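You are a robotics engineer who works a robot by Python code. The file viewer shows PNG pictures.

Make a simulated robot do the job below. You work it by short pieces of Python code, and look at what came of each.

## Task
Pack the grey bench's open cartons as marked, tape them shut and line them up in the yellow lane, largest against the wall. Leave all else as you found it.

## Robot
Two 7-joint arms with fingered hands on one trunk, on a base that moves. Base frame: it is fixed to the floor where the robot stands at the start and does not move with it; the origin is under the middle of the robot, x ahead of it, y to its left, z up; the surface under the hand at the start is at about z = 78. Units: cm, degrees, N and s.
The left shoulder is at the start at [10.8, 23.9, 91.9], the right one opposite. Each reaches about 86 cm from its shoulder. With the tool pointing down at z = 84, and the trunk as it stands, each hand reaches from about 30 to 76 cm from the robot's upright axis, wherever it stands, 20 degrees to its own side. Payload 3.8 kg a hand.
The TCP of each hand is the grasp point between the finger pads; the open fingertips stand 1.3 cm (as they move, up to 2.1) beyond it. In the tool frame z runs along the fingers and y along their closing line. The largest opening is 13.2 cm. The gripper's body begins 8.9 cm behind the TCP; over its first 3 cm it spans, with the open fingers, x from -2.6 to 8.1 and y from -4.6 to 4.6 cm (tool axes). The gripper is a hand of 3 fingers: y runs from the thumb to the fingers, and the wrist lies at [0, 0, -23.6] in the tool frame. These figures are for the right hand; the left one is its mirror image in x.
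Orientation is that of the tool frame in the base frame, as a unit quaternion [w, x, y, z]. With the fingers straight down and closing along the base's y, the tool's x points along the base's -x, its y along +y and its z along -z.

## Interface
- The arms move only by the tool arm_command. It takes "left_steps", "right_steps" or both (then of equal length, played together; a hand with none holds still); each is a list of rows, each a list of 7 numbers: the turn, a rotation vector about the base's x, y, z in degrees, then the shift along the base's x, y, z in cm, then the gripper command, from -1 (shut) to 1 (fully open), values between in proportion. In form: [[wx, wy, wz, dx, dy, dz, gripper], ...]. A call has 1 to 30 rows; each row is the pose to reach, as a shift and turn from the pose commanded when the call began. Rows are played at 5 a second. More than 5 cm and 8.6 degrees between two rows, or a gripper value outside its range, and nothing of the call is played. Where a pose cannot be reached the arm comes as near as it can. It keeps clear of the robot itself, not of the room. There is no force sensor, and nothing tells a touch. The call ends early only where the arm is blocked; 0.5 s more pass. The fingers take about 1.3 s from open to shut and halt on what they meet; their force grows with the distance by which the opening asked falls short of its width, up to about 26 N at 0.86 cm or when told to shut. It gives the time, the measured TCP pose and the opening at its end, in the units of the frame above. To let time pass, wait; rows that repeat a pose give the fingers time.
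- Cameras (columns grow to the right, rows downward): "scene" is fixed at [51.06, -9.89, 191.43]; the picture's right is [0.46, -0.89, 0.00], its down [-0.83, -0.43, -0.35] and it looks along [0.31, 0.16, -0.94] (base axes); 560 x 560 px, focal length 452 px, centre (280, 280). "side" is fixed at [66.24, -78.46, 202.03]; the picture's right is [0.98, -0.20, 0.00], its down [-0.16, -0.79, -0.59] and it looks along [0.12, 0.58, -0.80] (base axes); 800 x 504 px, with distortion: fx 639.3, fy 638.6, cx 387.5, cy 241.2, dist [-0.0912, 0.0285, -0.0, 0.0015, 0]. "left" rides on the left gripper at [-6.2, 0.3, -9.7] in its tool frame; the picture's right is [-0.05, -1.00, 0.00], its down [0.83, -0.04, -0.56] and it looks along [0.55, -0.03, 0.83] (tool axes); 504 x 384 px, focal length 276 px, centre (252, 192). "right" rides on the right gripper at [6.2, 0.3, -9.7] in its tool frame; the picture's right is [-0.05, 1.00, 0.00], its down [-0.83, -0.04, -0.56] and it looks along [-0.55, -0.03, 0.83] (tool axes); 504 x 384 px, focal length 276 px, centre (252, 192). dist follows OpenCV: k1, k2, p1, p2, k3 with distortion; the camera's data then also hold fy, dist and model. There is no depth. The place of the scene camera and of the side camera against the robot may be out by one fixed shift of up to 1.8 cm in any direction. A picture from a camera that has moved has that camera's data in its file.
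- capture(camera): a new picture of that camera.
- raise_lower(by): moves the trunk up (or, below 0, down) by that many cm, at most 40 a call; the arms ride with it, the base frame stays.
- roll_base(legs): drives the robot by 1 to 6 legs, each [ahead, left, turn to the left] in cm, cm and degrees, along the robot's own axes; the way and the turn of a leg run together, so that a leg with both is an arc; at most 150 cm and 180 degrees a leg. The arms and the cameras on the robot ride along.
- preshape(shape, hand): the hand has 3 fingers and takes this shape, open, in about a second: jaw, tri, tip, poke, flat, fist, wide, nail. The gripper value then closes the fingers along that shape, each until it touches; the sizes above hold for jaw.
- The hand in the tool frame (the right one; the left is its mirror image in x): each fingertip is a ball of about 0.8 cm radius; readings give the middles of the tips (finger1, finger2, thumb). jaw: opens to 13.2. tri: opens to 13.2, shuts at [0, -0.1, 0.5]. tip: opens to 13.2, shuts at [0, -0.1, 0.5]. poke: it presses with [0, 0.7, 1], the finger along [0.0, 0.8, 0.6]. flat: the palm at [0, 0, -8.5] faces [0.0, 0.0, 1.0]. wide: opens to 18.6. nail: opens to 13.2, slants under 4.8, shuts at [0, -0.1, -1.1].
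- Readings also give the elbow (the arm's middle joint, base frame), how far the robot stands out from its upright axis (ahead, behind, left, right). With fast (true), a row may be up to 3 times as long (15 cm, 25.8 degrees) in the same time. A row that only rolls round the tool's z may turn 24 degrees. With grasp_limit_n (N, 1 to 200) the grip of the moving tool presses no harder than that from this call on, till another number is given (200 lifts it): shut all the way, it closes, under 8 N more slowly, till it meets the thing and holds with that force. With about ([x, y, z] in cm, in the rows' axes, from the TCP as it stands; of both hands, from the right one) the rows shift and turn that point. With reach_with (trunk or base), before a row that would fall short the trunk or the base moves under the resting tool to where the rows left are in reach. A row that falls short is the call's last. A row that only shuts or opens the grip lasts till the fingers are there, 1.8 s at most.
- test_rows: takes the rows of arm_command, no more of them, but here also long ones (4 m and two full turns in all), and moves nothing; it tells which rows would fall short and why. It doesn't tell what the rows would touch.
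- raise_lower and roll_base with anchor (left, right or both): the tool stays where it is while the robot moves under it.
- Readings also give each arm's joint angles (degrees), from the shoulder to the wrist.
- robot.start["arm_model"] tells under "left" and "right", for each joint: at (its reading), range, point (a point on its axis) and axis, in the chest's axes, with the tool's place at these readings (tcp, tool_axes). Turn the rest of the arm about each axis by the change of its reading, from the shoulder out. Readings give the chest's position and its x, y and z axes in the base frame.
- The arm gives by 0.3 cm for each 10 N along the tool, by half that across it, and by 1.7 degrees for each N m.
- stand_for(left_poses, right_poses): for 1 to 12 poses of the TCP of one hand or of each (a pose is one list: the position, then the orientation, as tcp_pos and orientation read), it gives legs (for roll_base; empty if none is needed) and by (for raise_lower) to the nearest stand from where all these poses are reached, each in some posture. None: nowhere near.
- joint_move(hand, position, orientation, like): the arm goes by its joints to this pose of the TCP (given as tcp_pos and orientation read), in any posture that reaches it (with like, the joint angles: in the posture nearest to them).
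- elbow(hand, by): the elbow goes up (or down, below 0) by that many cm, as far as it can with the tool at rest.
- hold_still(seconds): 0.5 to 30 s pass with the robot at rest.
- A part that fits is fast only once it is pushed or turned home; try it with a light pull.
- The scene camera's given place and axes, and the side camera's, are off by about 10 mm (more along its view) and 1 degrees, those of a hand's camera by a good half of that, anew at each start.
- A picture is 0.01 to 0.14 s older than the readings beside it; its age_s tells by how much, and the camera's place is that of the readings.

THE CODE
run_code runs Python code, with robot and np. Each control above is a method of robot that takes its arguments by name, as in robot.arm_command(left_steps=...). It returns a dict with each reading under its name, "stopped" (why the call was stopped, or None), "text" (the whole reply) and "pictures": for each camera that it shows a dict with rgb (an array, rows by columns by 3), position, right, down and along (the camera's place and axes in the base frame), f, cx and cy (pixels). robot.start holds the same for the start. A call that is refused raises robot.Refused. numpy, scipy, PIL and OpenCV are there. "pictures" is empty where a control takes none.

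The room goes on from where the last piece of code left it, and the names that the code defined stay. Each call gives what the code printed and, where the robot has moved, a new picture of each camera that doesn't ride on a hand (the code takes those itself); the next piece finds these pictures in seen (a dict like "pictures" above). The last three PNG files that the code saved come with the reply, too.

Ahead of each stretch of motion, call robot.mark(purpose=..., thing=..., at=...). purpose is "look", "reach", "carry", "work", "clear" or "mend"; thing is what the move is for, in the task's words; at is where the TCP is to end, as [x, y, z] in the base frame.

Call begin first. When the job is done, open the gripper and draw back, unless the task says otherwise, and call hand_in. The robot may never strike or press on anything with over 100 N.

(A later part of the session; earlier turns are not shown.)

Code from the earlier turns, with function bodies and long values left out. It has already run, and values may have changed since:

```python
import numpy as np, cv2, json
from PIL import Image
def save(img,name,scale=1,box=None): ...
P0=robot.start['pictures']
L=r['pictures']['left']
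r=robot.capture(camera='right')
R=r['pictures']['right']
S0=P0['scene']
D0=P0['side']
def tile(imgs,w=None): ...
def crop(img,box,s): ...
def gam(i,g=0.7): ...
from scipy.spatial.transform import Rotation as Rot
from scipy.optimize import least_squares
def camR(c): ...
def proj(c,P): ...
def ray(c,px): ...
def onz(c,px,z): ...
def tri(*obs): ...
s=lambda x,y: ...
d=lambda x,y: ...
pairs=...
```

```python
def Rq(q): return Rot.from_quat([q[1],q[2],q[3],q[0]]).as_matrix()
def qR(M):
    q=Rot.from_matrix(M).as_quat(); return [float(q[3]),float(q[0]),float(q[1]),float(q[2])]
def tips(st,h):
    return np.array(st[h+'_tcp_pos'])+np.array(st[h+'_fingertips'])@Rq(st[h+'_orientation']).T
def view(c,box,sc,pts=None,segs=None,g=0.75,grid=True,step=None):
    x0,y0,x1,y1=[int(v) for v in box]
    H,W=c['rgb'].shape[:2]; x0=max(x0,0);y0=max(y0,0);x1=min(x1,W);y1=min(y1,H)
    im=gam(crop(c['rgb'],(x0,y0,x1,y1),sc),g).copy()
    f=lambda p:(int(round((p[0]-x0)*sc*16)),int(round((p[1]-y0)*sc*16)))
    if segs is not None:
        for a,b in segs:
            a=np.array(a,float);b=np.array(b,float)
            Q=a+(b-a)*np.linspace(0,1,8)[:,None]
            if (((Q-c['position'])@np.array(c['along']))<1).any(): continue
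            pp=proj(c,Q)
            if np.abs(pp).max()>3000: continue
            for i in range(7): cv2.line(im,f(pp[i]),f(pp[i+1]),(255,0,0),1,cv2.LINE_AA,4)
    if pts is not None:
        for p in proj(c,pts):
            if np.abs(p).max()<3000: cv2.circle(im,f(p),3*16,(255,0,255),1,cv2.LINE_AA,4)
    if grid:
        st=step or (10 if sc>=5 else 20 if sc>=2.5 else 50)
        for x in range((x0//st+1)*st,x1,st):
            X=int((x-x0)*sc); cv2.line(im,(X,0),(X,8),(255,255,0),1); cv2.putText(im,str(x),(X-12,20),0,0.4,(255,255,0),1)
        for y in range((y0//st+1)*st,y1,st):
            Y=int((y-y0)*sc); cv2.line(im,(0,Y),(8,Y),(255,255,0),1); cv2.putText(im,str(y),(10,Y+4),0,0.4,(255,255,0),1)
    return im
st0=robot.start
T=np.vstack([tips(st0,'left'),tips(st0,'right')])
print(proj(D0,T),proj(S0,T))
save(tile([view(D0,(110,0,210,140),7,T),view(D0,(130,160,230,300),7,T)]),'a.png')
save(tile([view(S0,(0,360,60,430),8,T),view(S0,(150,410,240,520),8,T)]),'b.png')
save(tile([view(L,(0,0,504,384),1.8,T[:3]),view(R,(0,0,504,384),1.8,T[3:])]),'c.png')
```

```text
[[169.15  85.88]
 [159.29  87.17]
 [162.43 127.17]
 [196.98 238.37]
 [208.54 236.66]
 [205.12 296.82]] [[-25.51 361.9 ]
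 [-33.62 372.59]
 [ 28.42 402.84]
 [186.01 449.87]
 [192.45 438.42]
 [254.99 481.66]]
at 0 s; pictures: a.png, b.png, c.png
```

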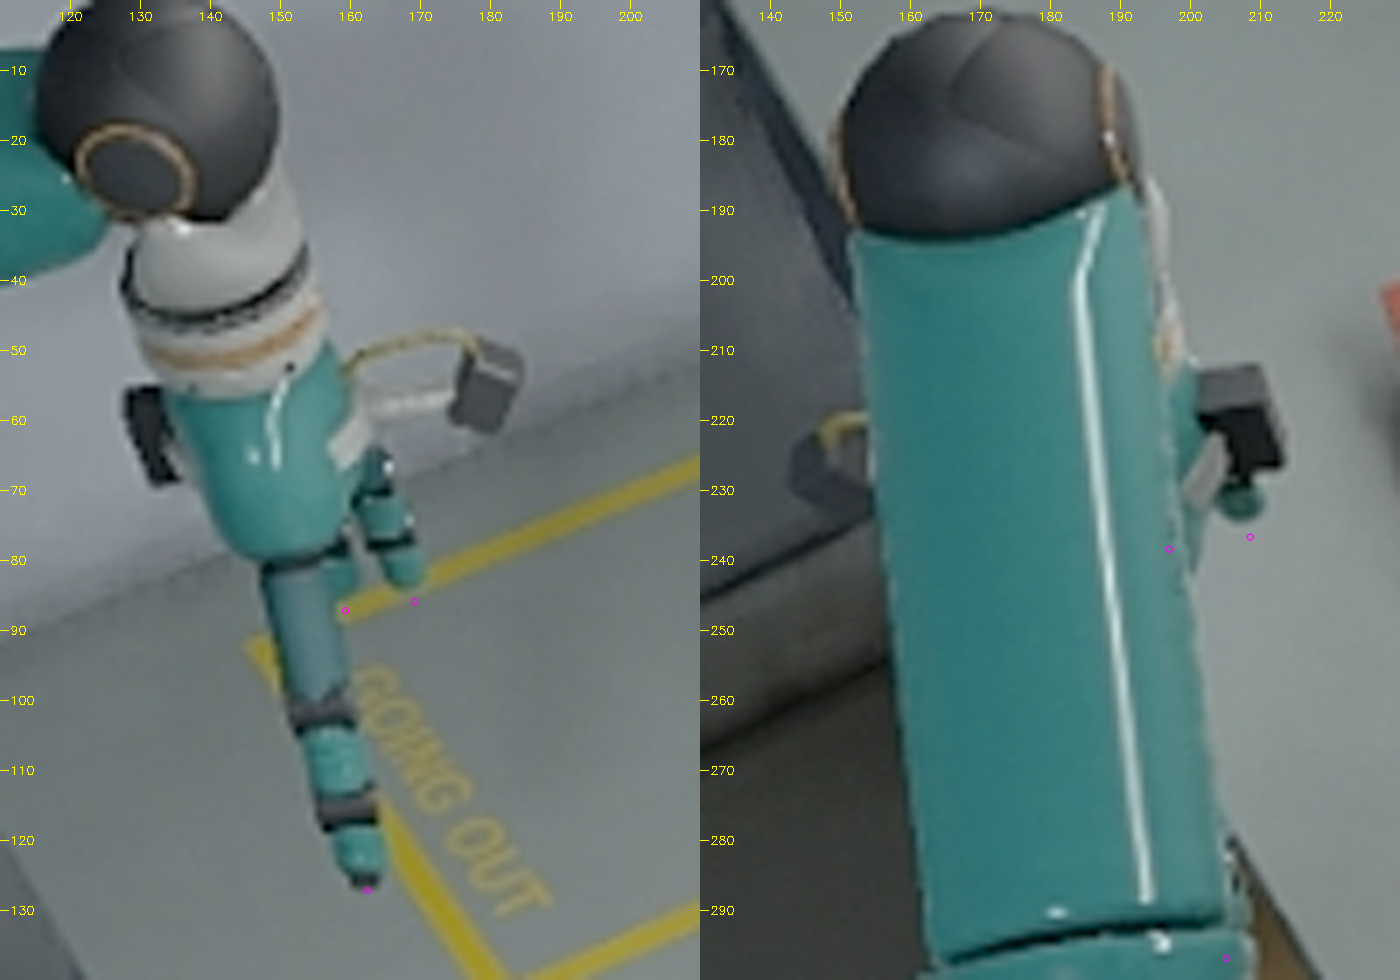

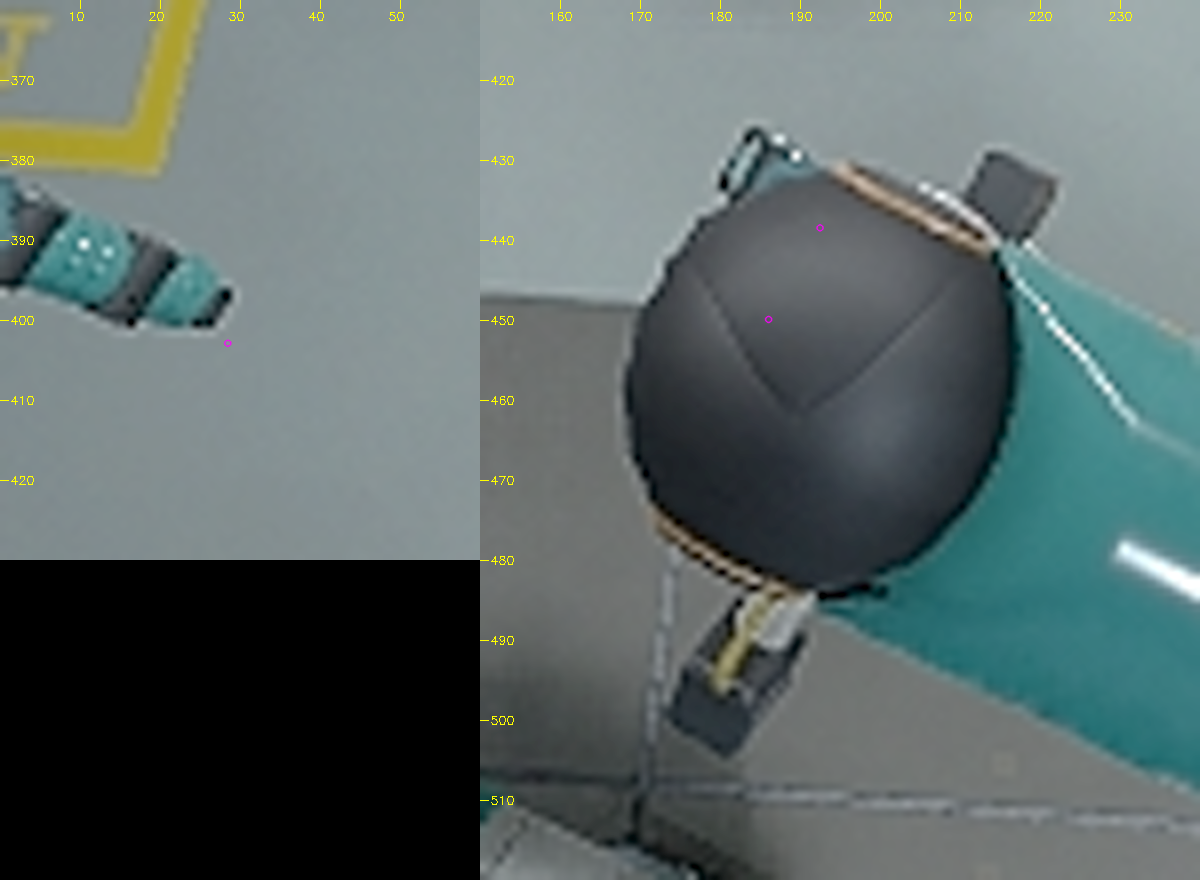

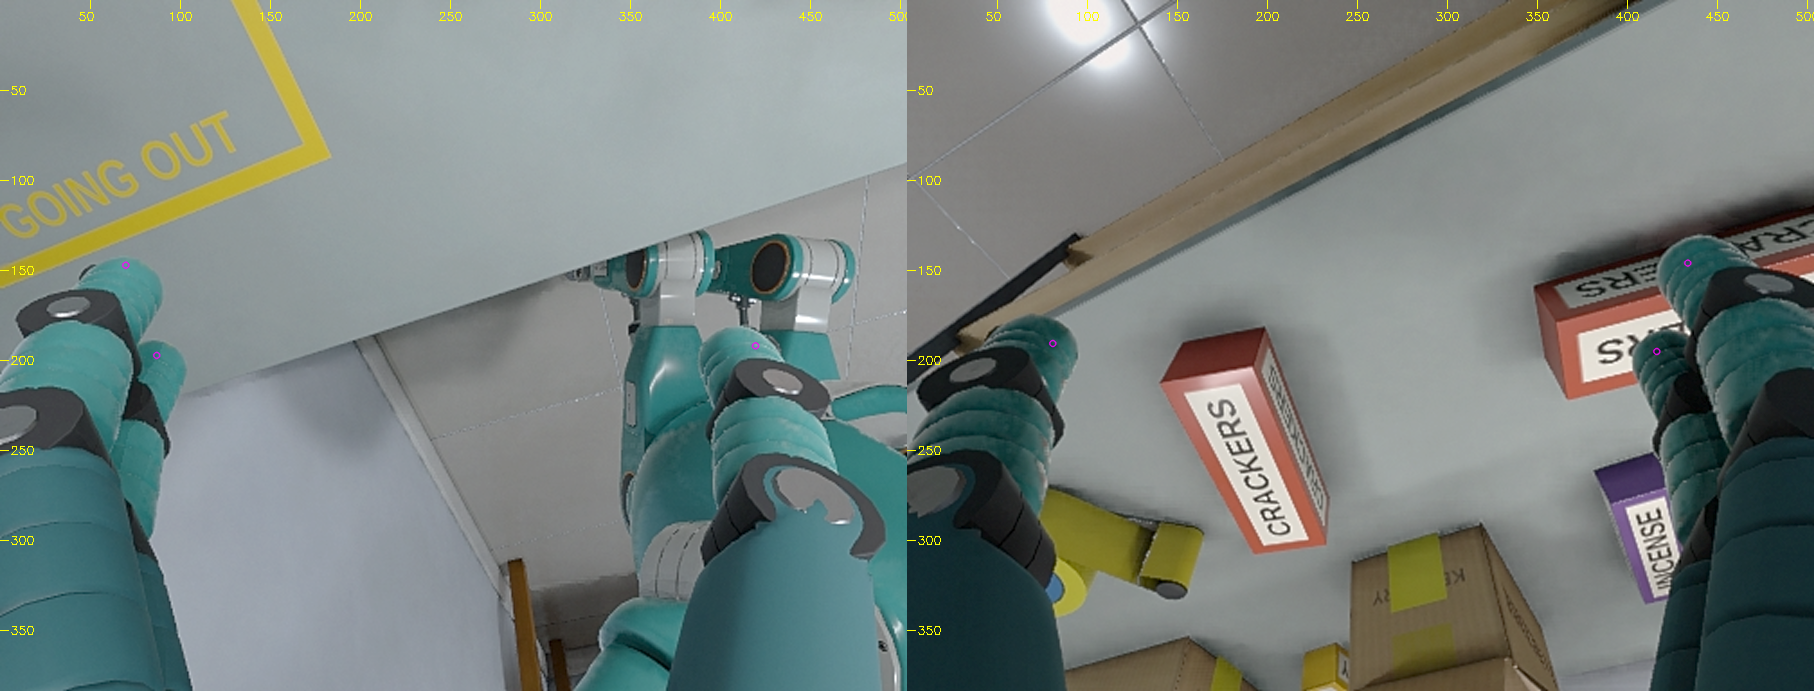

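```python
rr=lambda x,y:((x-907)/1.8,y/1.8)
ll=lambda x,y:(x/1.8,y/1.8)
def Rz(a): return Rot.from_euler('z',a,degrees=True).as_matrix()
def adj(c,p,Rt=None):
    # p: shift(3) cm, rot(3) deg in camera axes
    c2=dict(c); M=camR(c)
    c2['position']=np.array(c['position'])+M.T@p[:3]
    M2=Rot.from_rotvec(p[3:],degrees=True).as_matrix()@M
    c2['right'],c2['down'],c2['along']=M2
    return c2
def corner(b,sx,sy,top,zb):
    # b: x,y,yaw,L,W,H ; local x along length
    return np.array([b[0],b[1],zb])+Rz(b[2])@np.array([sx*b[3]/2,sy*b[4]/2,b[5]*top])
OBS=[]  # (cam, name, pixel)
for k,(a,b) in pairs.items():
    OBS.append(('S',k,a)); 
    if k!='md_flapL_N': OBS.append(('D',k,b))
OBS=[o for o in OBS if o[1]!='md_flapL_N']
OBS+=[('R','cr2_c',rr(1160,380)),('R','cr2_d',rr(1268,364)),('R','cr2_a',rr(1327,544)),('R','cr2_b',rr(1254,553)),
('R','cr2_c0',rr(1182,342)),('R','cr2_d0',rr(1265,327)),('R','cr2_a0',rr(1330,500)),
('D','cr2_c0',d(224,852)),('D','cr2_b0',d(444,784)),('D','cr1_c0',d(161,605)),('D','cr1_b0',d(227,580)),
('R','cr1_c',rr(1553,320)),('R','cr1_b',rr(1566,399)),('R','cr1_c0',rr(1534,286)),
('R','md_botNL',rr(1482,524)),('R','md_botNR',rr(1352,562)),('R','md_rimNL',rr(1508,657)),('D','md_botNR',d(533,686)),('D','md_botFR',d(731,573)),('D','md_rimNR',d(528,603)),('S','md_rimNR',s(911,432)),('S','md_rimFR',s(921,213)),
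('D','sm_botFR',d(464,334)),('D','sm_botNL',d(259,281)),('S','sm_botNL',s(347,391)),('D','lg_botNR',d(958,1115)),('S','lg_botNR',s(1418,455)),
('R','lg_botNL',rr(1189,636)),('R','roller',rr(1172,591)),('L','lane_near_r',ll(331,157)),
('D','lane_far_l',(291.5,33)),('D','lane_near_l',(145,92)),
('D','Lf1',(167.6,80.8)),('D','Lf2',(157.8,82.0)),('D','Lth',(161.4,122.6)),('D','Rf2',(207.3,231.3)),('S','Lth',(24.3,396.3)),
('D','Lwr',(132.4,15)),('D','Rwr',(171.5,181.5)),('S','Rwr',(192.5,458)),
('S','in1_a',s(605,300)),('S','in1_b',s(659,303)),('S','in1_c',s(644,463)),('S','in1_d',s(586,459)),('S','in1_c0',s(641,477)),('S','in1_d0',s(586,473)),
('D','in1_d',d(325,450)),('D','in1_c',d(352,477)),('D','in1_c0',d(357,504)),('D','in1_a',d(475,369)),('R','in1_c',rr(1608,492)),('R','in1_c0',rr(1594,468)),('R','in1_b',rr(1645,603)),
('D','in2_a',d(1261,941)),('D','in2_b',d(1303,985)),('D','in2_c',d(1133,1110)),('D','in2_d',d(1093,1064)),('D','in2_c0',d(1137,1129)),('S','in2_b',s(1494,192)),
('S','ho_a',s(1001,219)),('S','ho_b',s(1052,219)),('S','ho_c',s(1061,321)),('S','ho_d',s(1008,322)),('S','ho_d0',s(1005,340)),('S','ho_c0',s(1056,339)),('D','ho_a',d(829,589)),('D','ho_d',d(731,657)),
('R','ho_d0',(400-728/4.5,384-120/4.5)),('R','ho_c0',(400-806/4.5,384-96/4.5)),
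]
OBS=[o for o in OBS if o[1]!='inc2_FR']
known={'Lf1':T[0],'Lf2':T[1],'Lth':T[2],'Rf2':T[4],'Lwr':np.array(st0['left_tcp_pos'])+[0,0,23.6],'Rwr':np.array(st0['right_tcp_pos'])+[0,0,23.6]}
boxes0={'cr1':[52.8,20,-74,17.7,5.7,4.5],'cr2':[63,-6.7,10,17.2,5.7,4.5],'sm':[72,40.5,-66,16,11,11],'md':[86,8.5,24,19,11.5,11],'lg':[103.5,-26.5,-66,22,13.7,11.5],'in1':[69,23,24,16,4.5,3],'in2':[119,-38,24,16,4.5,3],'ho':[97,-3,24,10,4.5,4]}
cn={'cr1':{'a':(-1,1),'b':(1,1),'c':(1,-1),'d':(-1,-1)},'cr2':{'a':(1,1),'b':(1,-1),'c':(-1,-1),'d':(-1,1)}}
for k in('in1','in2','ho'): cn[k]=cn['cr2']
cn['sm']={'FL':(-1,1),'FR':(1,1),'NR':(1,-1),'NL':(-1,-1)}; cn['lg']=cn['sm']; cn['md']={'FL':(1,1),'FR':(1,-1),'NR':(-1,-1),'NL':(-1,1)}
def ismodel(n):
    p=n.split('_'); return p[0] in boxes0 and not p[1].startswith('flap')
free=sorted({o[1] for o in OBS if not ismodel(o[1]) and o[1] not in known})
onplane={'lane_far_r','lane_near_r','bench_far_r','lane_far_l','lane_near_l'}
C0={'S':S0,'D':D0,'L':L,'R':R}
x0=[0]*24+[78]
for k in boxes0: x0+=boxes0[k]
for n in free:
    ob=[(C0[c],p) for c,m,p in OBS if m==n]
    x0+=list(tri(*ob)[0] if len(ob)>1 else onz(*ob[0],78))
x0=np.array(x0,float)
def unpack(x):
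    cams={k:adj(C0[k],x[6*i:6*i+6]) for i,k in enumerate('SDLR')}
    zb=x[24]; B={k:x[25+6*i:31+6*i] for i,k in enumerate(boxes0)}
    o=25+6*len(boxes0); F={n:x[o+3*i:o+3*i+3] for i,n in enumerate(free)}
    return cams,zb,B,F
def pt(n,zb,B,F):
    if n in known: return known[n]
    if n in F: return F[n]
    b,c=n.split('_')
    if c[:3] in('rim','bot'): return corner(B[b],*cn[b][c[3:]],c[:3]=='rim',zb)
    return corner(B[b],*cn[b][c[0]],len(c)==1,zb)
def res(x):
    cams,zb,B,F=unpack(x); r=[]
    for c,n,p in OBS:
        w=0.7 if c in'SD' else 1.0
        if n.endswith('wr'): w=1.5
        r+=list((proj(cams[c],pt(n,zb,B,F))[0]-p)/w)
    for i,sg in enumerate([(1.5,1),(1.5,1),(.4,.5),(.4,.5)]):
        r+=list(x[6*i:6*i+3]/sg[0])+list(x[6*i+3:6*i+6]/sg[1])
    r.append((zb-78)/0.5)
    for n in onplane: r.append((F[n][2]-zb)/0.02)
    r+=list((B['cr1'][3:]-B['cr2'][3:])/0.05)+list((B['in1'][3:]-B['in2'][3:])/0.05)
    return np.array(r)
sol=least_squares(res,x0,loss='soft_l1')
cams,zb,B,F=unpack(sol.x)
print(sol.x[:24].reshape(4,6),zb)
for k in B: print(k,B[k])
for k in F: print(k,F[k])
r=sol.fun
for i,o in enumerate(OBS):
    if np.abs(r[2*i:2*i+2]).max()>1.5: print(o[:2],r[2*i:2*i+2])
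```

```text
[[ 1.13  1.01 -0.42  0.25 -0.18 -0.33]
 [-0.22  0.31 -0.84  0.27 -0.3   0.3 ]
 [ 0.   -0.4  -0.11 -0.32  0.02 -0.06]
 [ 0.15 -0.13  0.58 -0.63 -0.15  0.05]] 78.1302372166588
cr1 [ 52.57  18.65 -74.33  16.96   5.73   4.18]
cr2 [62.92 -8.52  9.26 16.95  5.73  4.18]
sm [ 71.95  38.61 -66.    15.88  11.24  10.99]
md [85.88  6.47 23.45 18.98 12.17 10.86]
lg [103.   -28.61 -66.5   22.12  13.93  11.96]
in1 [74.6  21.94 24.07 15.09  4.4   2.86]
in2 [118.42 -39.79  22.75  15.11   4.39   2.86]
ho [99.78 -5.07 28.32 10.03  4.45  3.54]
bench_far_r [130.87 -43.43  78.13]
hub [ 72.82 -28.75  83.36]
lane_far_l [70.24 96.76 78.13]
lane_far_r [80.92 72.61 78.13]
lane_near_l [24.53 77.03 78.13]
lane_near_r [35.33 52.89 78.13]
lg_flapF_L [109.65 -14.18  95.51]
lg_flapF_R [117.97 -33.69  95.65]
lg_flapL_F [102.7  -11.54  95.31]
lg_flapL_N [ 90.7  -16.63  95.02]
lg_flapN_L [ 88.28 -23.07  94.97]
lg_flapR_N [103.08 -45.62  95.26]
md_flapF_L [95.91 17.08 93.34]
md_flapF_R [100.44   6.61  93.44]
md_flapL_F [90.05 19.27 93.99]
md_flapN_L [70.98  6.19 93.55]
md_flapR_F [98.13  0.71 94.  ]
roller [ 74.47 -16.77  83.5 ]
sm_flapF_L [77.36 49.27 93.54]
sm_flapF_R [83.41 35.04 93.7 ]
sm_flapL_F [72.1  52.05 92.37]
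sm_flapL_N [62.67 47.33 93.2 ]
sm_flapN_L [60.3  42.15 93.15]
('D', 'lane_near_r') [-2.45  1.22]
('S', 'cr1_b') [-2.26  0.25]
('S', 'cr1_c') [-3.07 -1.41]
('S', 'cr2_d') [ 0.13 -2.22]
('D', 'sm_rimNL') [-2.82 -0.04]
('S', 'lg_rimFL') [-0.9   1.64]
('D', 'lg_rimNL') [-1.91 -0.54]
('S', 'lg_flapN_L') [-0.18  2.72]
('R', 'cr2_d') [-7.72 -0.08]
('R', 'md_botNL') [-1.68 -0.43]
('R', 'md_rimNL') [1.78 0.62]
('D', 'md_rimNR') [1.77 0.72]
('S', 'Lth') [-1.85  0.64]
('S', 'in1_c') [-3.13  2.5 ]
('S', 'in1_d') [-0.38  3.05]
('S', 'in1_d0') [2.4  0.45]
('D', 'in1_c') [0.27 2.75]
('D', 'in1_a') [ 1.52 -0.45]
('R', 'in1_c') [0.63 3.84]
('R', 'in1_b') [-0.35 -2.01]
('D', 'in2_a') [-1.71  0.24]
('D', 'in2_b') [0.1  2.52]
('D', 'in2_c') [4.86 1.25]
('D', 'in2_d') [ 2.28 -1.91]
('D', 'in2_c0') [-2.3  -0.76]
at 0 s; pictures: none, as the robot has not moved
```

```python
CAL={'scene':sol.x[0:6].copy(),'side':sol.x[6:12].copy(),'left':sol.x[12:18].copy(),'right':sol.x[18:24].copy()}
TH=23.4; RW=Rz(TH)   # bench->base
toB=lambda p:np.array(p,float)@RW.T
toW=lambda p:np.array(p,float)@RW
def cw(c,name):
    c=adj(c,CAL[name]); c=dict(c)
    for k in('position','right','down','along'): c[k]=toW(c[k])
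    c['name']=name
    return c
ZB=78.1
BW={k:np.array([*toW([b[0],b[1],0])[:2],b[2]-TH,*b[3:]]) for k,b in B.items()}
for k in BW: print(k,BW[k])
for k in F: print(k,toW(F[k]))
Sc=cw(S0,'scene');Dc=cw(D0,'side');Lc=cw(L,'left');Rc=cw(R,'right')
print('front edge',onz(Sc,s(0,797),ZB),onz(Sc,s(1625,915),ZB),onz(Lc,ll(905,163),ZB),onz(Lc,ll(190,393),ZB),onz(Dc,(98,97),ZB),onz(Dc,(278,24),ZB))
def bsegs(b,z0=None):
    z0=ZB if z0 is None else z0
    c=[(1,1),(1,-1),(-1,-1),(-1,1)]; sg=[]
    for i in range(4):
        for t in(0,1): sg.append((corner(b,*c[i],t,z0),corner(b,*c[(i+1)%4],t,z0)))
        sg.append((corner(b,*c[i],0,z0),corner(b,*c[i],1,z0)))
    return sg
sg=sum([bsegs(b) for b in BW.values()],[])
save(view(Sc,(60,190,540,450),3.5,segs=sg),'a.png')
save(view(Dc,(200,60,680,480),3,segs=sg),'b.png')
def onx(c,px,X):
    o,dd=ray(c,px); return o+dd*(X-o[0])/dd[0]
print('wood on wall?',onx(Dc,(682,351),103),onx(Dc,(556,238),103),onx(Sc,(280,196),103),onx(Sc,(280,203),103),onx(Sc,(280,186),103))
for X in(103,95,85,75): print(X,onx(Dc,(682,351),X),onx(Dc,(800,256),X),onx(Dc,(800,168),X),onx(Sc,(400,25),X),onx(Sc,(400,198),X))
save(tile([view(Sc,(0,0,560,560),1.3),view(Dc,(0,0,800,504),1.4)]),'c.png')
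```

```text
cr1 [ 55.65  -3.76 -97.73  16.96   5.73   4.18]
cr2 [ 54.36 -32.81 -14.14  16.95   5.73   4.18]
sm [ 81.37   6.86 -89.4   15.88  11.24  10.99]
md [ 81.38 -28.16   0.05  18.98  12.17  10.86]
lg [ 83.17 -67.16 -89.9   22.12  13.93  11.96]
in1 [77.18 -9.49  0.67 15.09  4.4   2.86]
in2 [ 92.88 -83.55  -0.65  15.11   4.39   2.86]
ho [ 89.56 -44.28   4.92  10.03   4.45   3.54]
bench_far_r [102.86 -91.84  78.13]
hub [ 55.41 -55.31  83.36]
lane_far_l [102.89  60.91  78.13]
lane_far_r [103.1   34.5   78.13]
lane_near_l [53.11 60.95 78.13]
lane_near_r [53.43 34.51 78.13]
lg_flapF_L [ 95.   -56.56  95.51]
lg_flapF_R [ 94.89 -77.77  95.65]
lg_flapL_F [ 89.67 -51.37  95.31]
lg_flapL_N [ 76.64 -51.29  95.02]
lg_flapN_L [ 71.86 -56.23  94.97]
lg_flapR_N [ 76.48 -82.81  95.26]
md_flapF_L [ 94.81 -22.42  93.34]
md_flapF_R [ 94.8  -33.83  93.44]
md_flapL_F [ 90.3  -18.08  93.99]
md_flapN_L [ 67.61 -22.51  93.55]
md_flapR_F [ 90.34 -38.32  94.  ]
roller [ 61.69 -44.97  83.5 ]
sm_flapF_L [90.56 14.5  93.54]
sm_flapF_R [90.46 -0.97 93.7 ]
sm_flapL_F [86.84 19.14 92.37]
sm_flapL_N [76.31 18.55 93.2 ]
sm_flapN_L [72.08 14.74 93.15]
front edge [40.42 35.77 78.1 ] [ 40.39 -91.25  78.1 ] [40.72  1.46 78.1 ] [40.98 54.1  78.1 ] [40.63 67.19 78.1 ] [101.68  67.76  78.1 ]
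wood on wall? [103.   -87.56  98.65] [103.   -54.58  96.5 ] [103.   -26.53  89.69] [103.   -26.53  86.15] [103.   -26.52  94.43]
103 [103.   -87.56  98.65] [103.   -91.43 133.65] [103.   -84.51 145.03] [103.   -44.65 141.01] [103.   -56.79  92.15]
95 [ 95.   -88.77 109.88] [ 95.   -92.23 141.1 ] [ 95.   -86.05 151.25] [ 95.   -42.8  147.62] [ 95.   -53.36 105.16]
85 [ 85.   -90.29 123.93] [ 85.   -93.23 150.41] [ 85.   -87.99 159.02] [ 85.   -40.5  155.88] [ 85.   -49.06 121.42]
75 [ 75.   -91.81 137.97] [ 75.   -94.22 159.72] [ 75.   -89.92 166.79] [ 75.   -38.19 164.14] [ 75.   -44.77 137.68]
at 0 s; pictures: a.png, b.png, c.png
```

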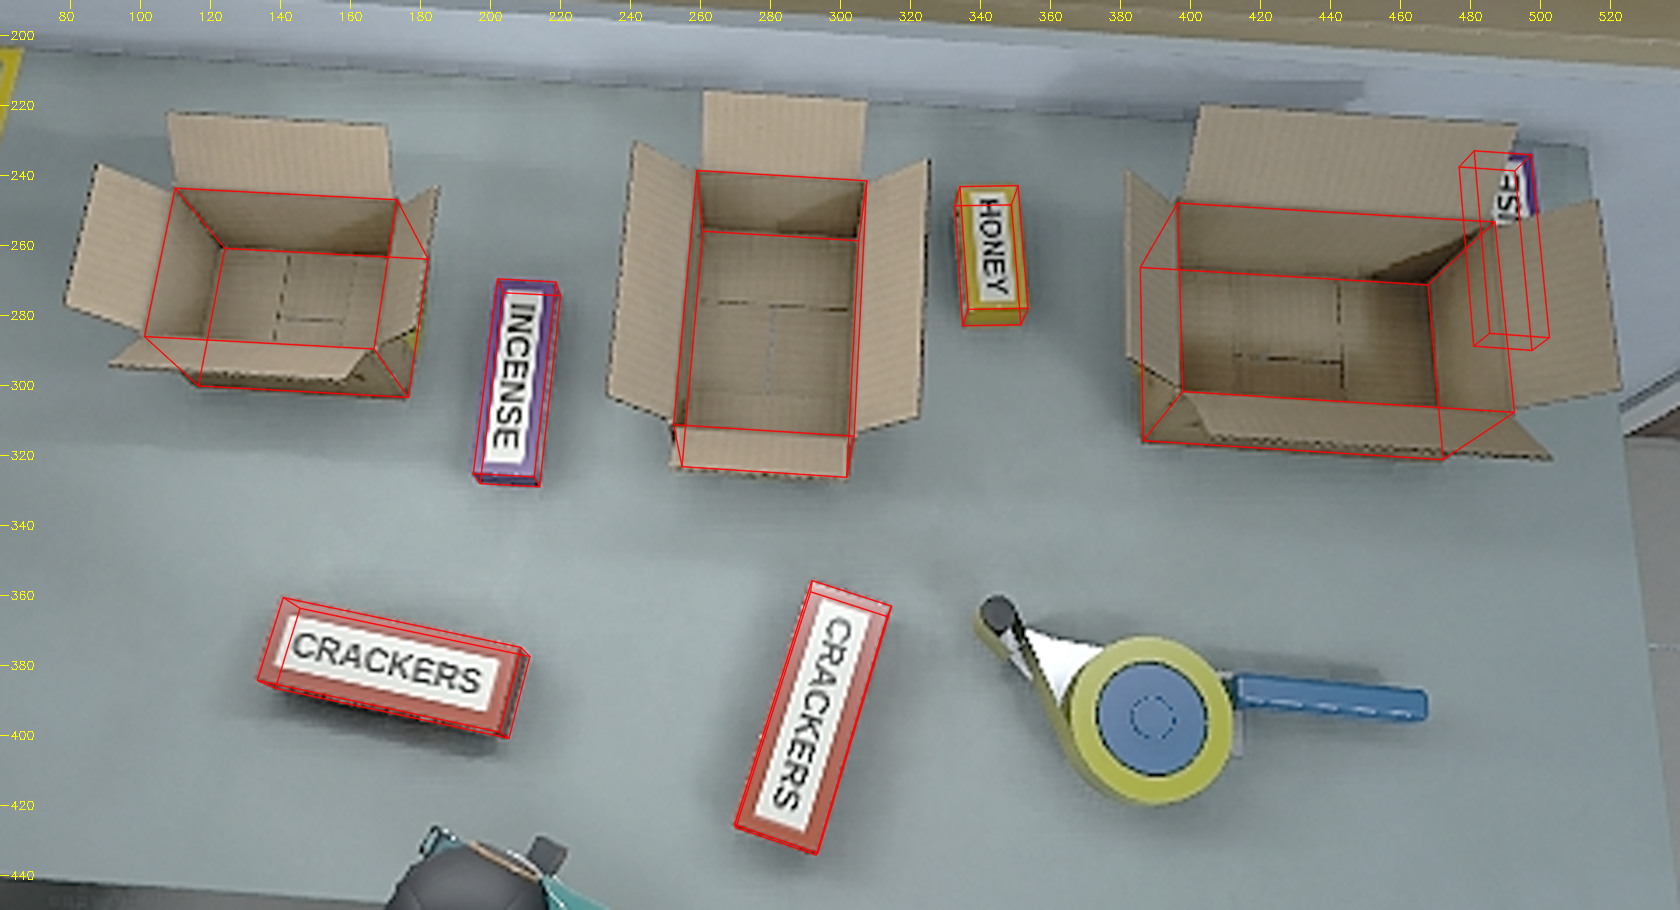

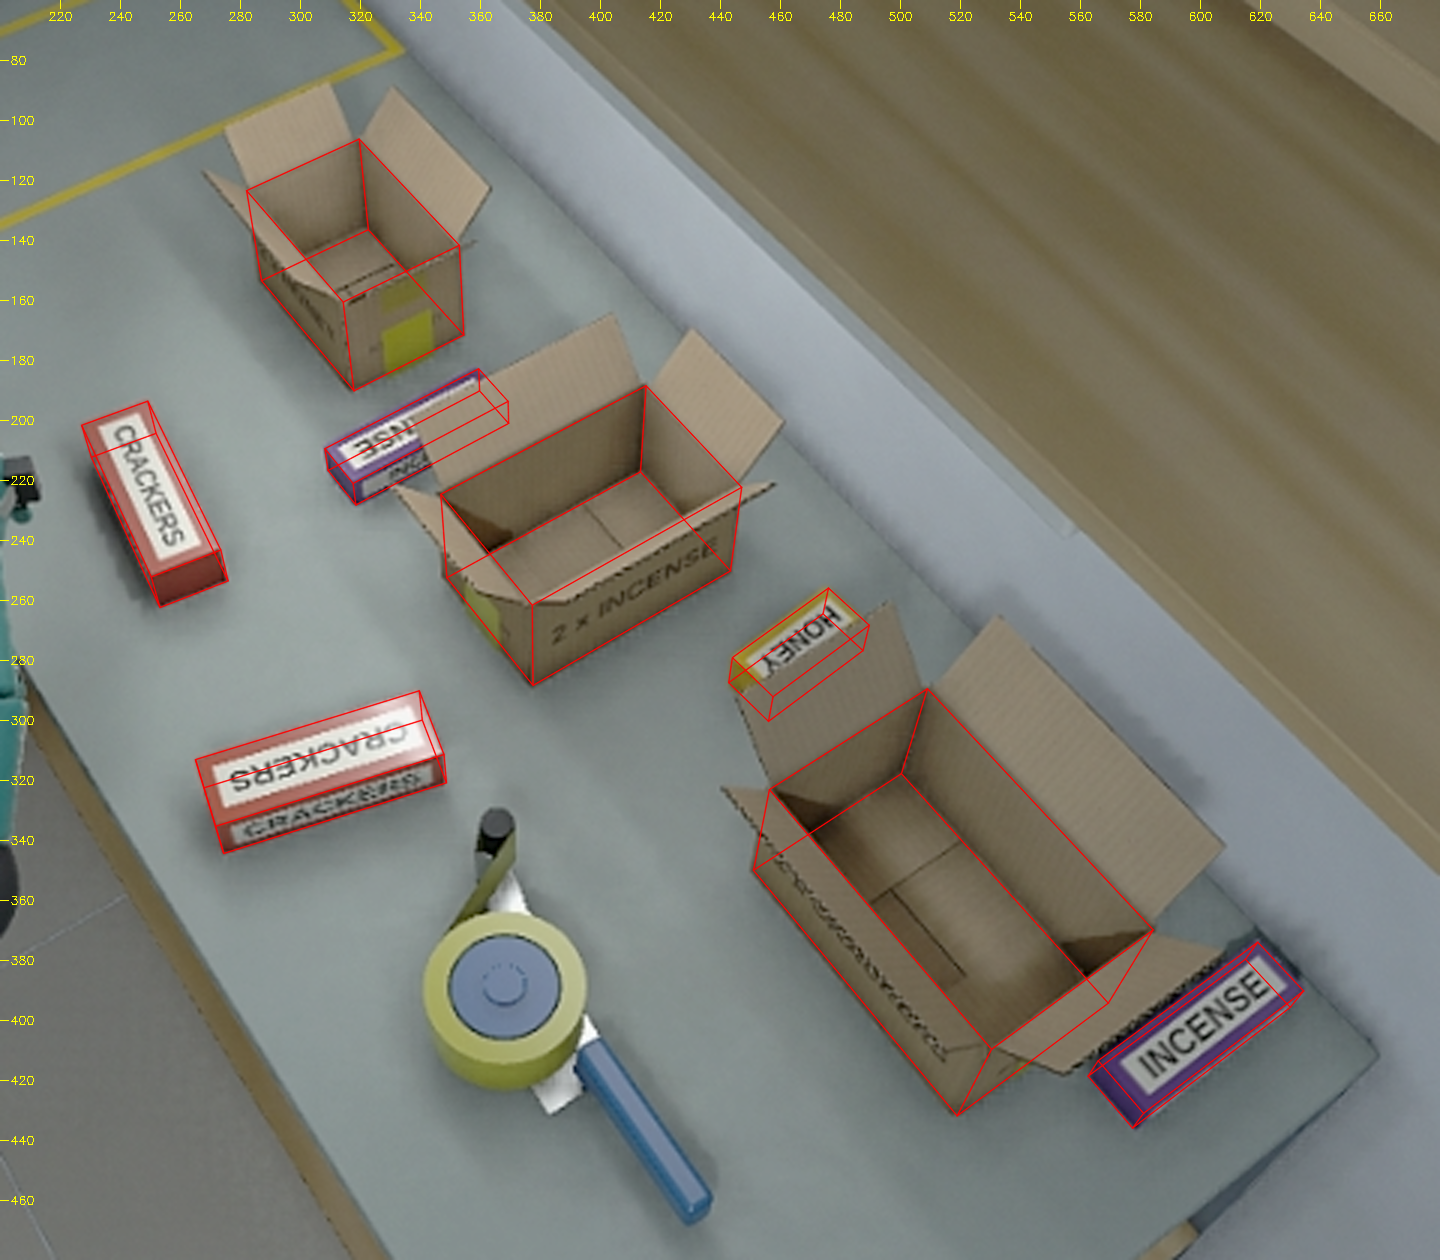

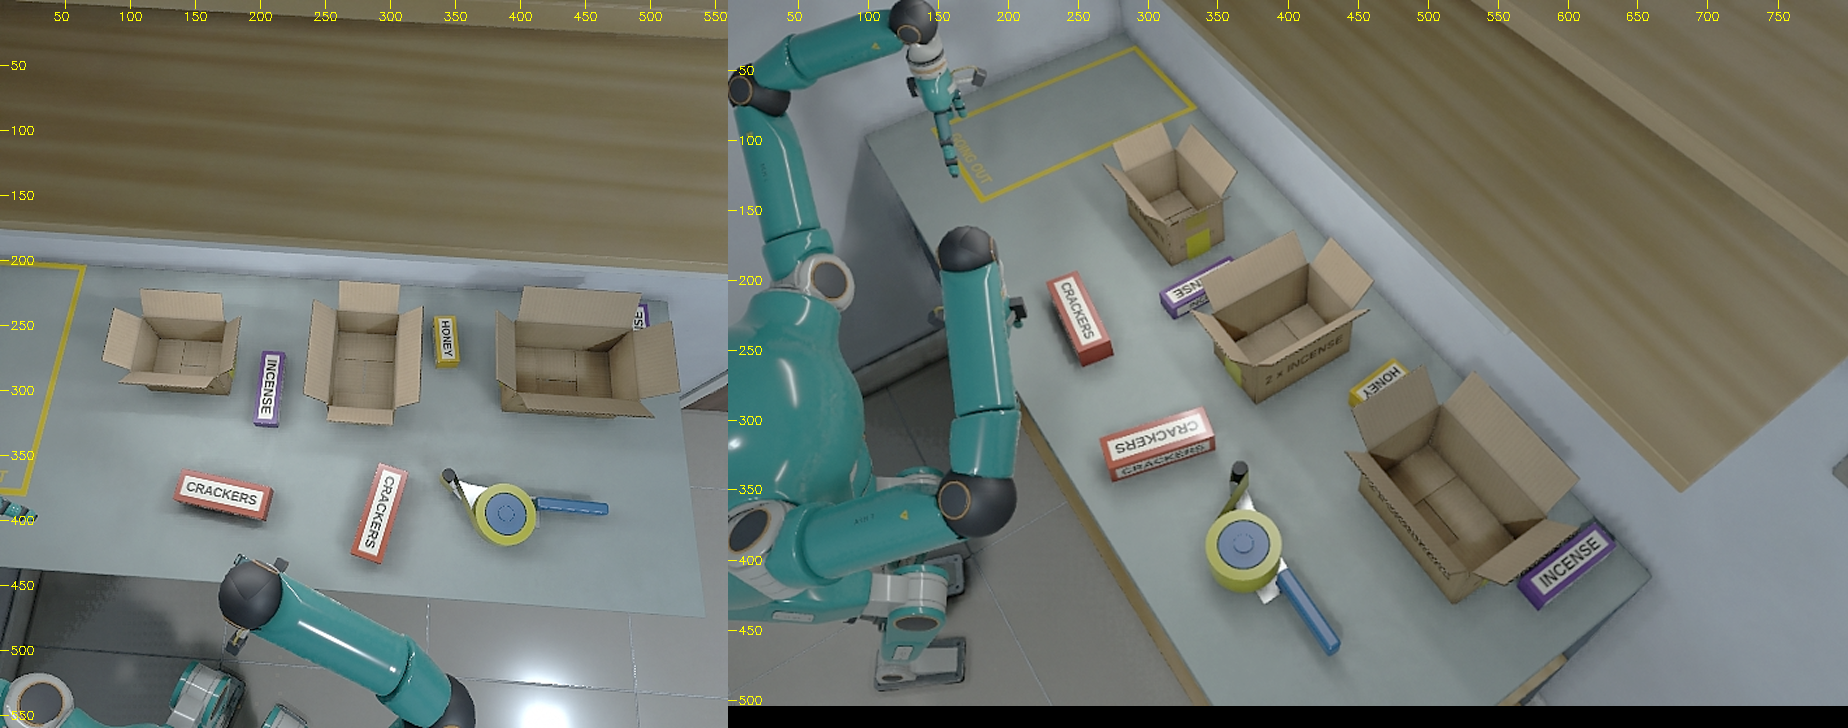

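```python
save(tile([view(Dc,(0,180,260,504),3.2),view(Sc,(0,420,300,560),3)]),'a.png')
save(view(Lc,(280,90,504,384),4),'b.png')
save(view(Rc,(0,0,420,220),3.5),'c.png')
for X,Y in [(90,-83.5),(83,-67)]:
    p=toB([X,Y,80]); 
    print(robot.stand_for(right_poses=[[*p,*qR(RW@Rq([0,0,1,0]))]])['text'])
```

```text
legs: [[37.5, -60.0, 0.0], [0.0, 0.0, 60.0]]
by: 0.0
legs: [[30.0, -37.5, 0.0], [0.0, 0.0, 60.0]]
by: 0.0
at 0 s; pictures: scene, side, a.png, b.png, c.png
```

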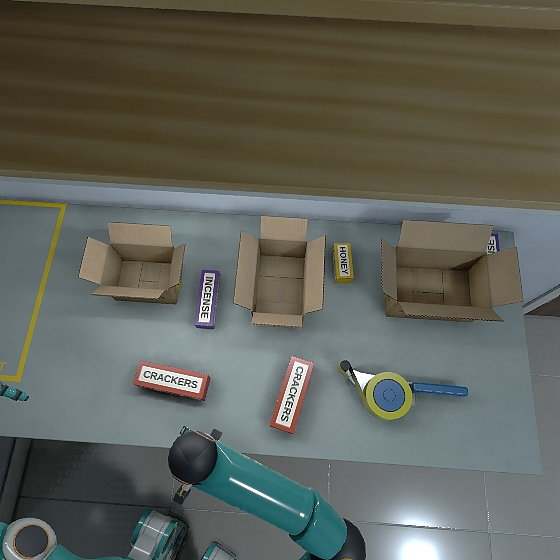

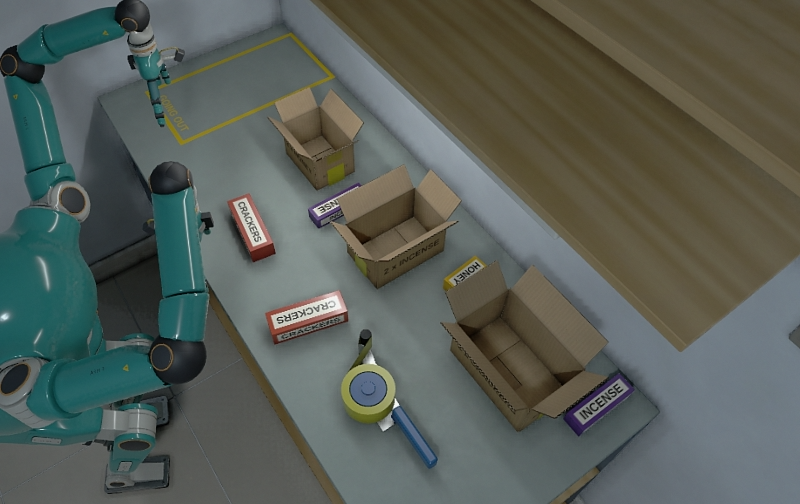

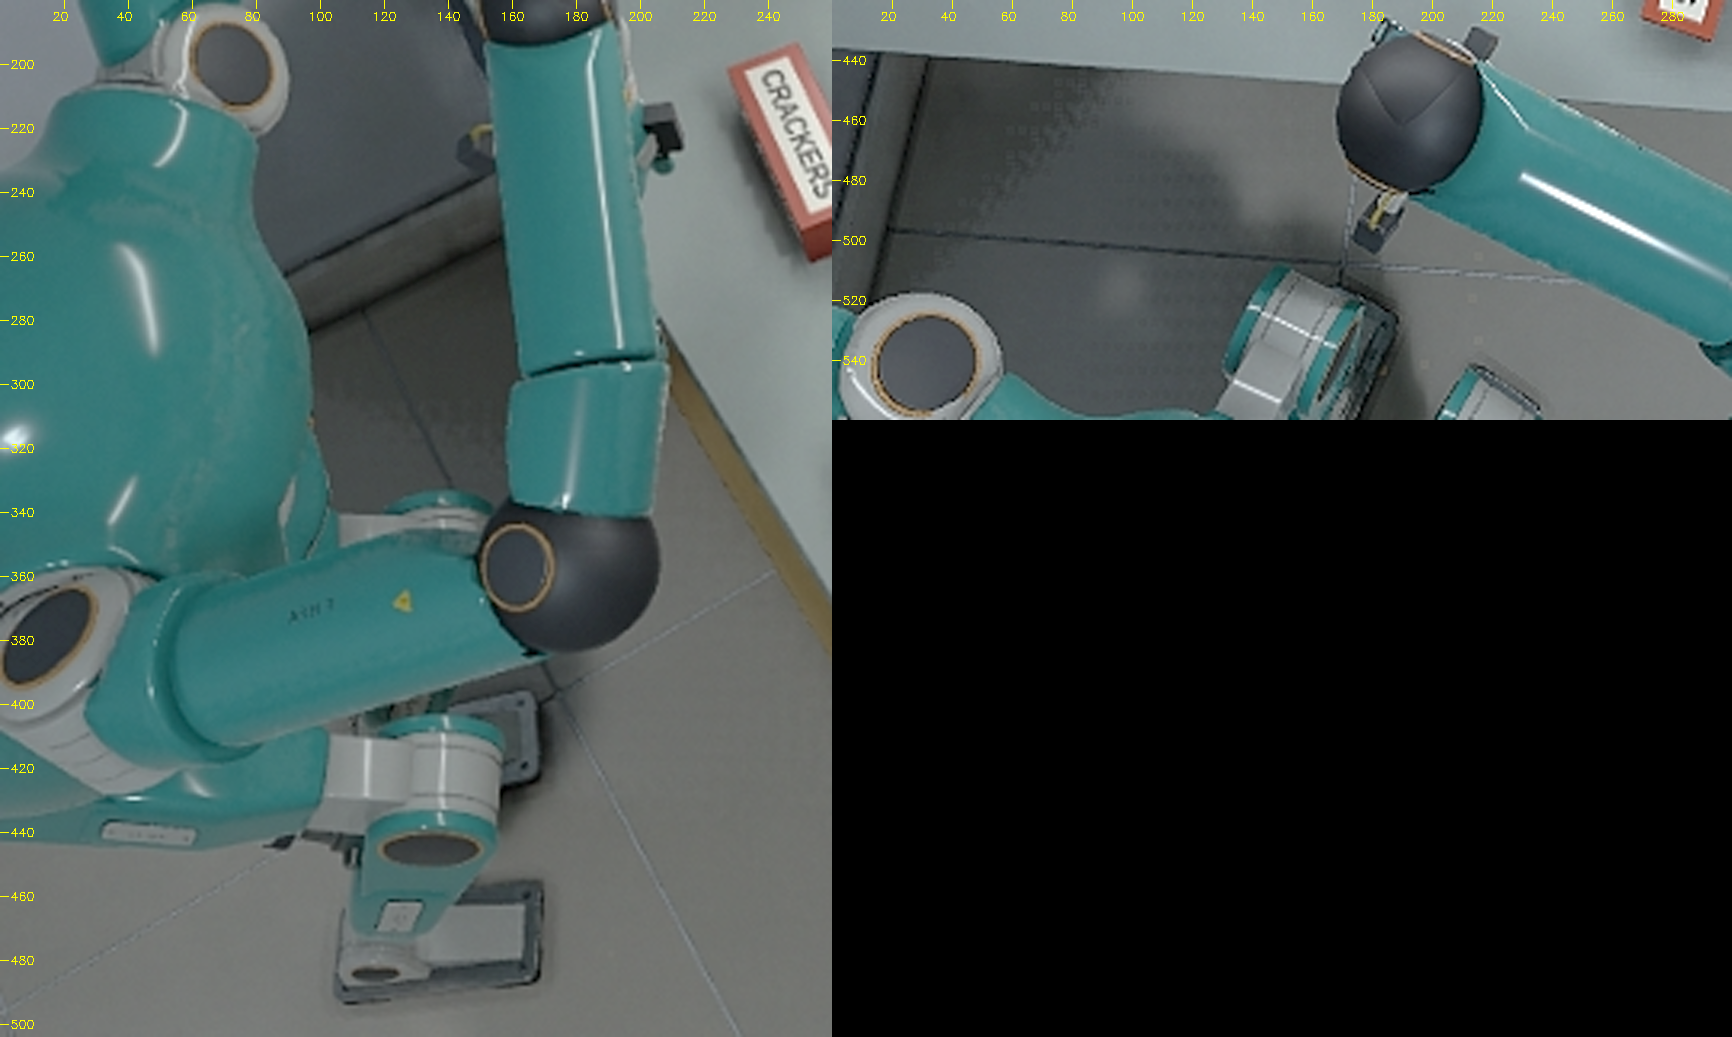

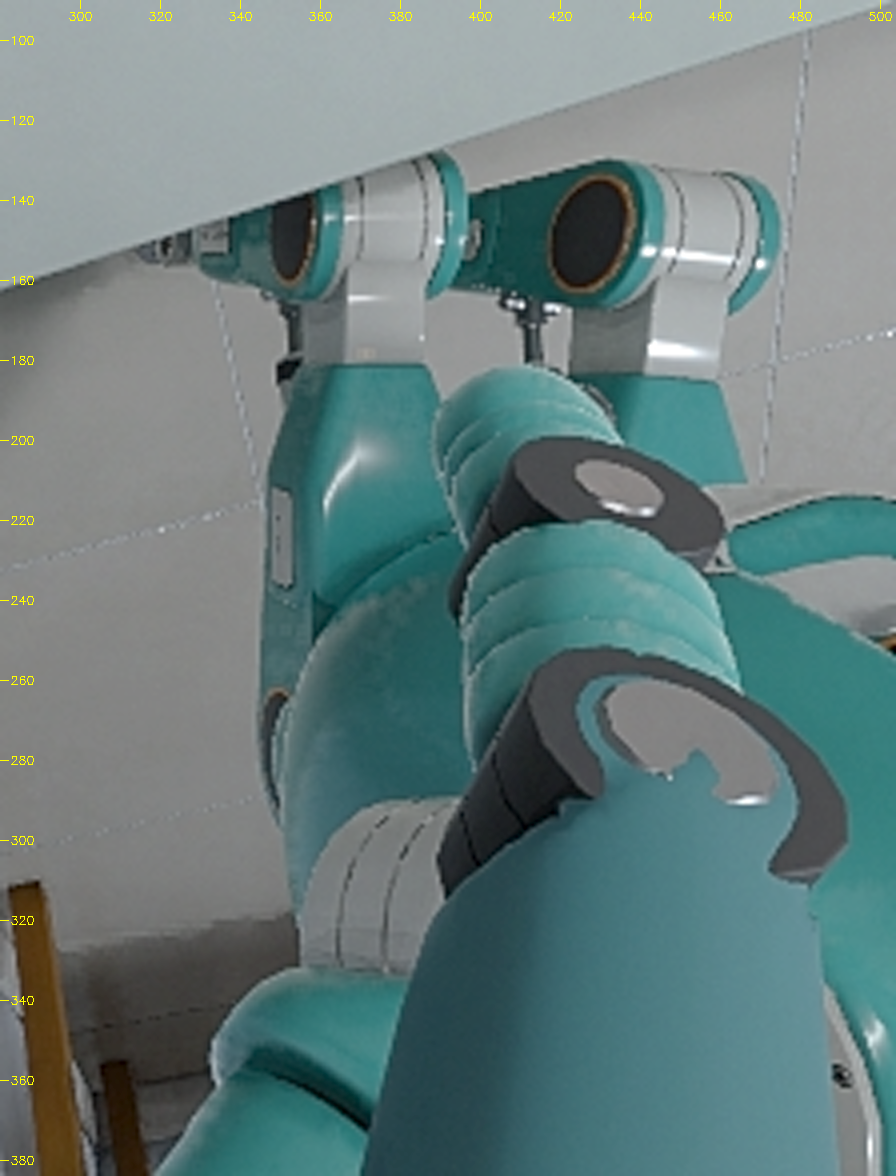

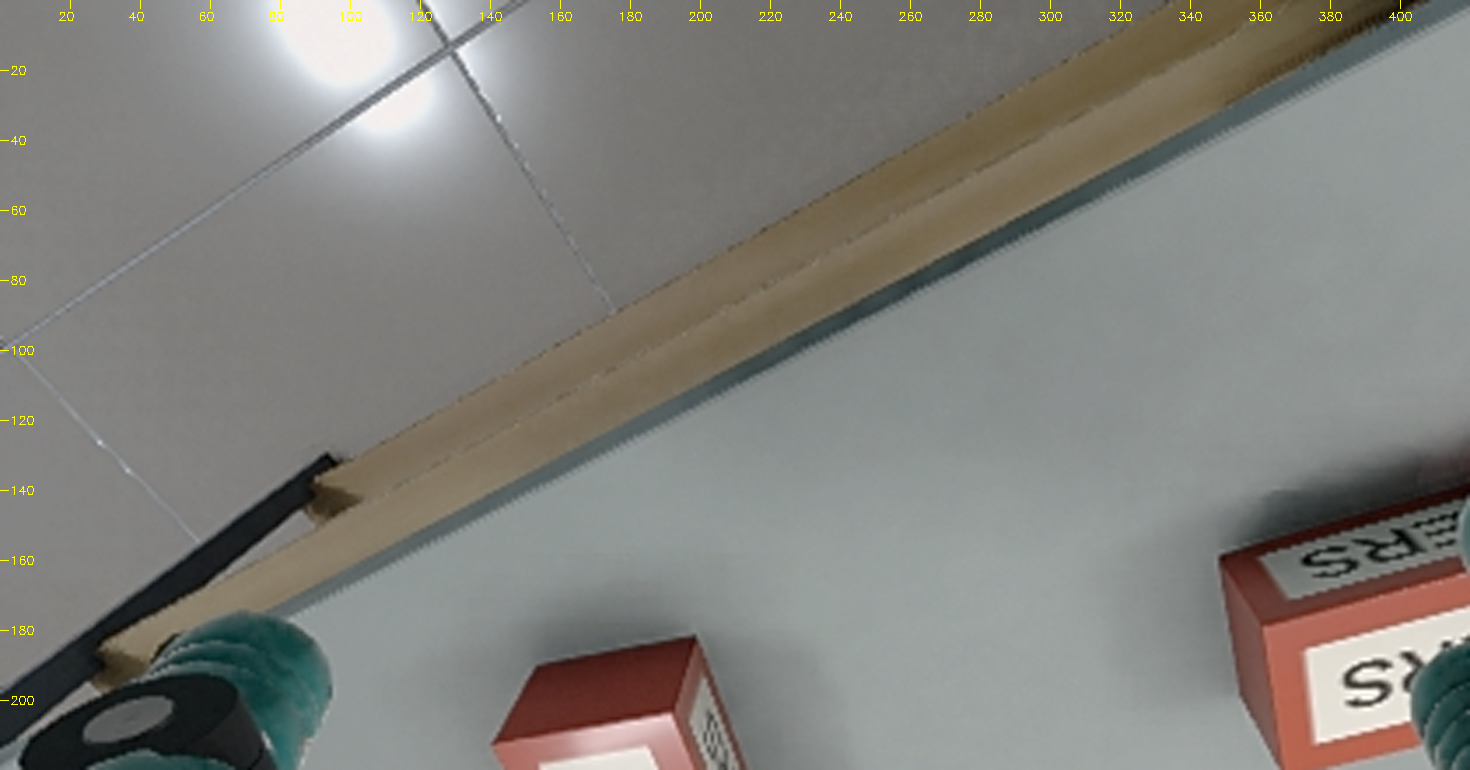

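```python
X,e=tri((Dc,(137,424)),(Lc,(446,149))); print('rknee',toB(X),e)
X,e=tri((Sc,(156,532)),(Lc,(371,146)),(Dc,(138,352))); print('lknee',toB(X),e)
print('leg foot',onz(Rc,(94,131),0)); 
print('boards',onx(Rc,(90,138),42.5),onx(Rc,(28,187),42.5))
print('left wall',onz(Sc,(17,440),0),onz(Sc,(5,540),0),onz(Lc,(207,187),0),onz(Lc,(279,320),0),onz(Dc,(120,276),0))
AM=robot.start['arm_model']
def chestT(st):
    M=np.array(st['chest axes']).T   # columns = axes
    return RW.T@M, toW(st['chest position'])
def fk(h,q):
    m=AM[h]; Rm=np.eye(3); t=np.zeros(3); P=[];A=[]
    for i in range(7):
        p=Rm@np.array(m['point'][i])+t; a=Rm@np.array(m['axis'][i]); a/=np.linalg.norm(a)
        P.append(p);A.append(a)
        Ri=Rot.from_rotvec(a*np.radians(q[i]-m['at'][i])).as_matrix()
        Rm=Ri@Rm; t=Ri@(t-p)+p
    return Rm@np.array(m['tcp'])+t, Rm@np.array(m['tool_axes']).T, np.array(P), np.array(A)
Mc,pc=chestT(st0)
for h in('left','right'):
    p,Rt,P,A=fk(h,st0[h+'_joint angles']); print(toB(Mc@p+pc),RW@Mc@Rt,toB(Mc@P[3]+pc),toB(Mc@P[1]+pc))
r=robot.test_rows(right_steps=[[0,0,0,40,-20,0,1]]); print(r['text']); print(r.keys())
```

```text
rknee [13.55 -9.27 40.07] [0.15, 0.15]
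lknee [13.5  11.37 40.39] [0.84, 0.38, 0.6]
leg foot [ 42.81 -89.1    0.  ]
boards [ 42.5  -77.93  20.12] [ 42.5  -77.71  50.4 ]
left wall [38.23 74.24 -0.  ] [ 3.42 69.2   0.  ] [-0.43 68.99  0.  ] [-115.53   69.43    0.  ] [20.36 66.14  0.  ]
[ 36.16  45.42 100.14] [[-1. -0. -0.]
 [-0.  1. -0.]
 [ 0. -0. -1.]] [  8.19  47.76 113.5 ] [10.85 23.9  91.79]
[43.89 -0.64 96.31] [[-1. -0.  0.]
 [-0.  1. -0.]
 [-0. -0. -1.]] [ 41.28 -27.08 106.24] [ 11.58 -23.18  93.97]
right hand would fall short: row 1 (row 1: joint 6 at its end (1 is at the shoulder); short by 18.8 cm and 0.0 degrees; no clear posture reaches the last pose from here; it does with the base 20.0 cm ahead and 0.0 to the left and the trunk moved by 15.0; with reach_with the robot looks for a place from which the rows are in reach)
right fingertips at the last pose, as now bent (base frame): [[82.7, -13.3, 95.9], [85.1, -13.3, 95.9], [83.9, -28.2, 96.0]]
dict_keys(['stopped', 'text', 'right hand would fall short', 'right fingertips at the last pose, as now bent (base frame)', 'pictures'])
at 0 s; pictures: scene, side
```

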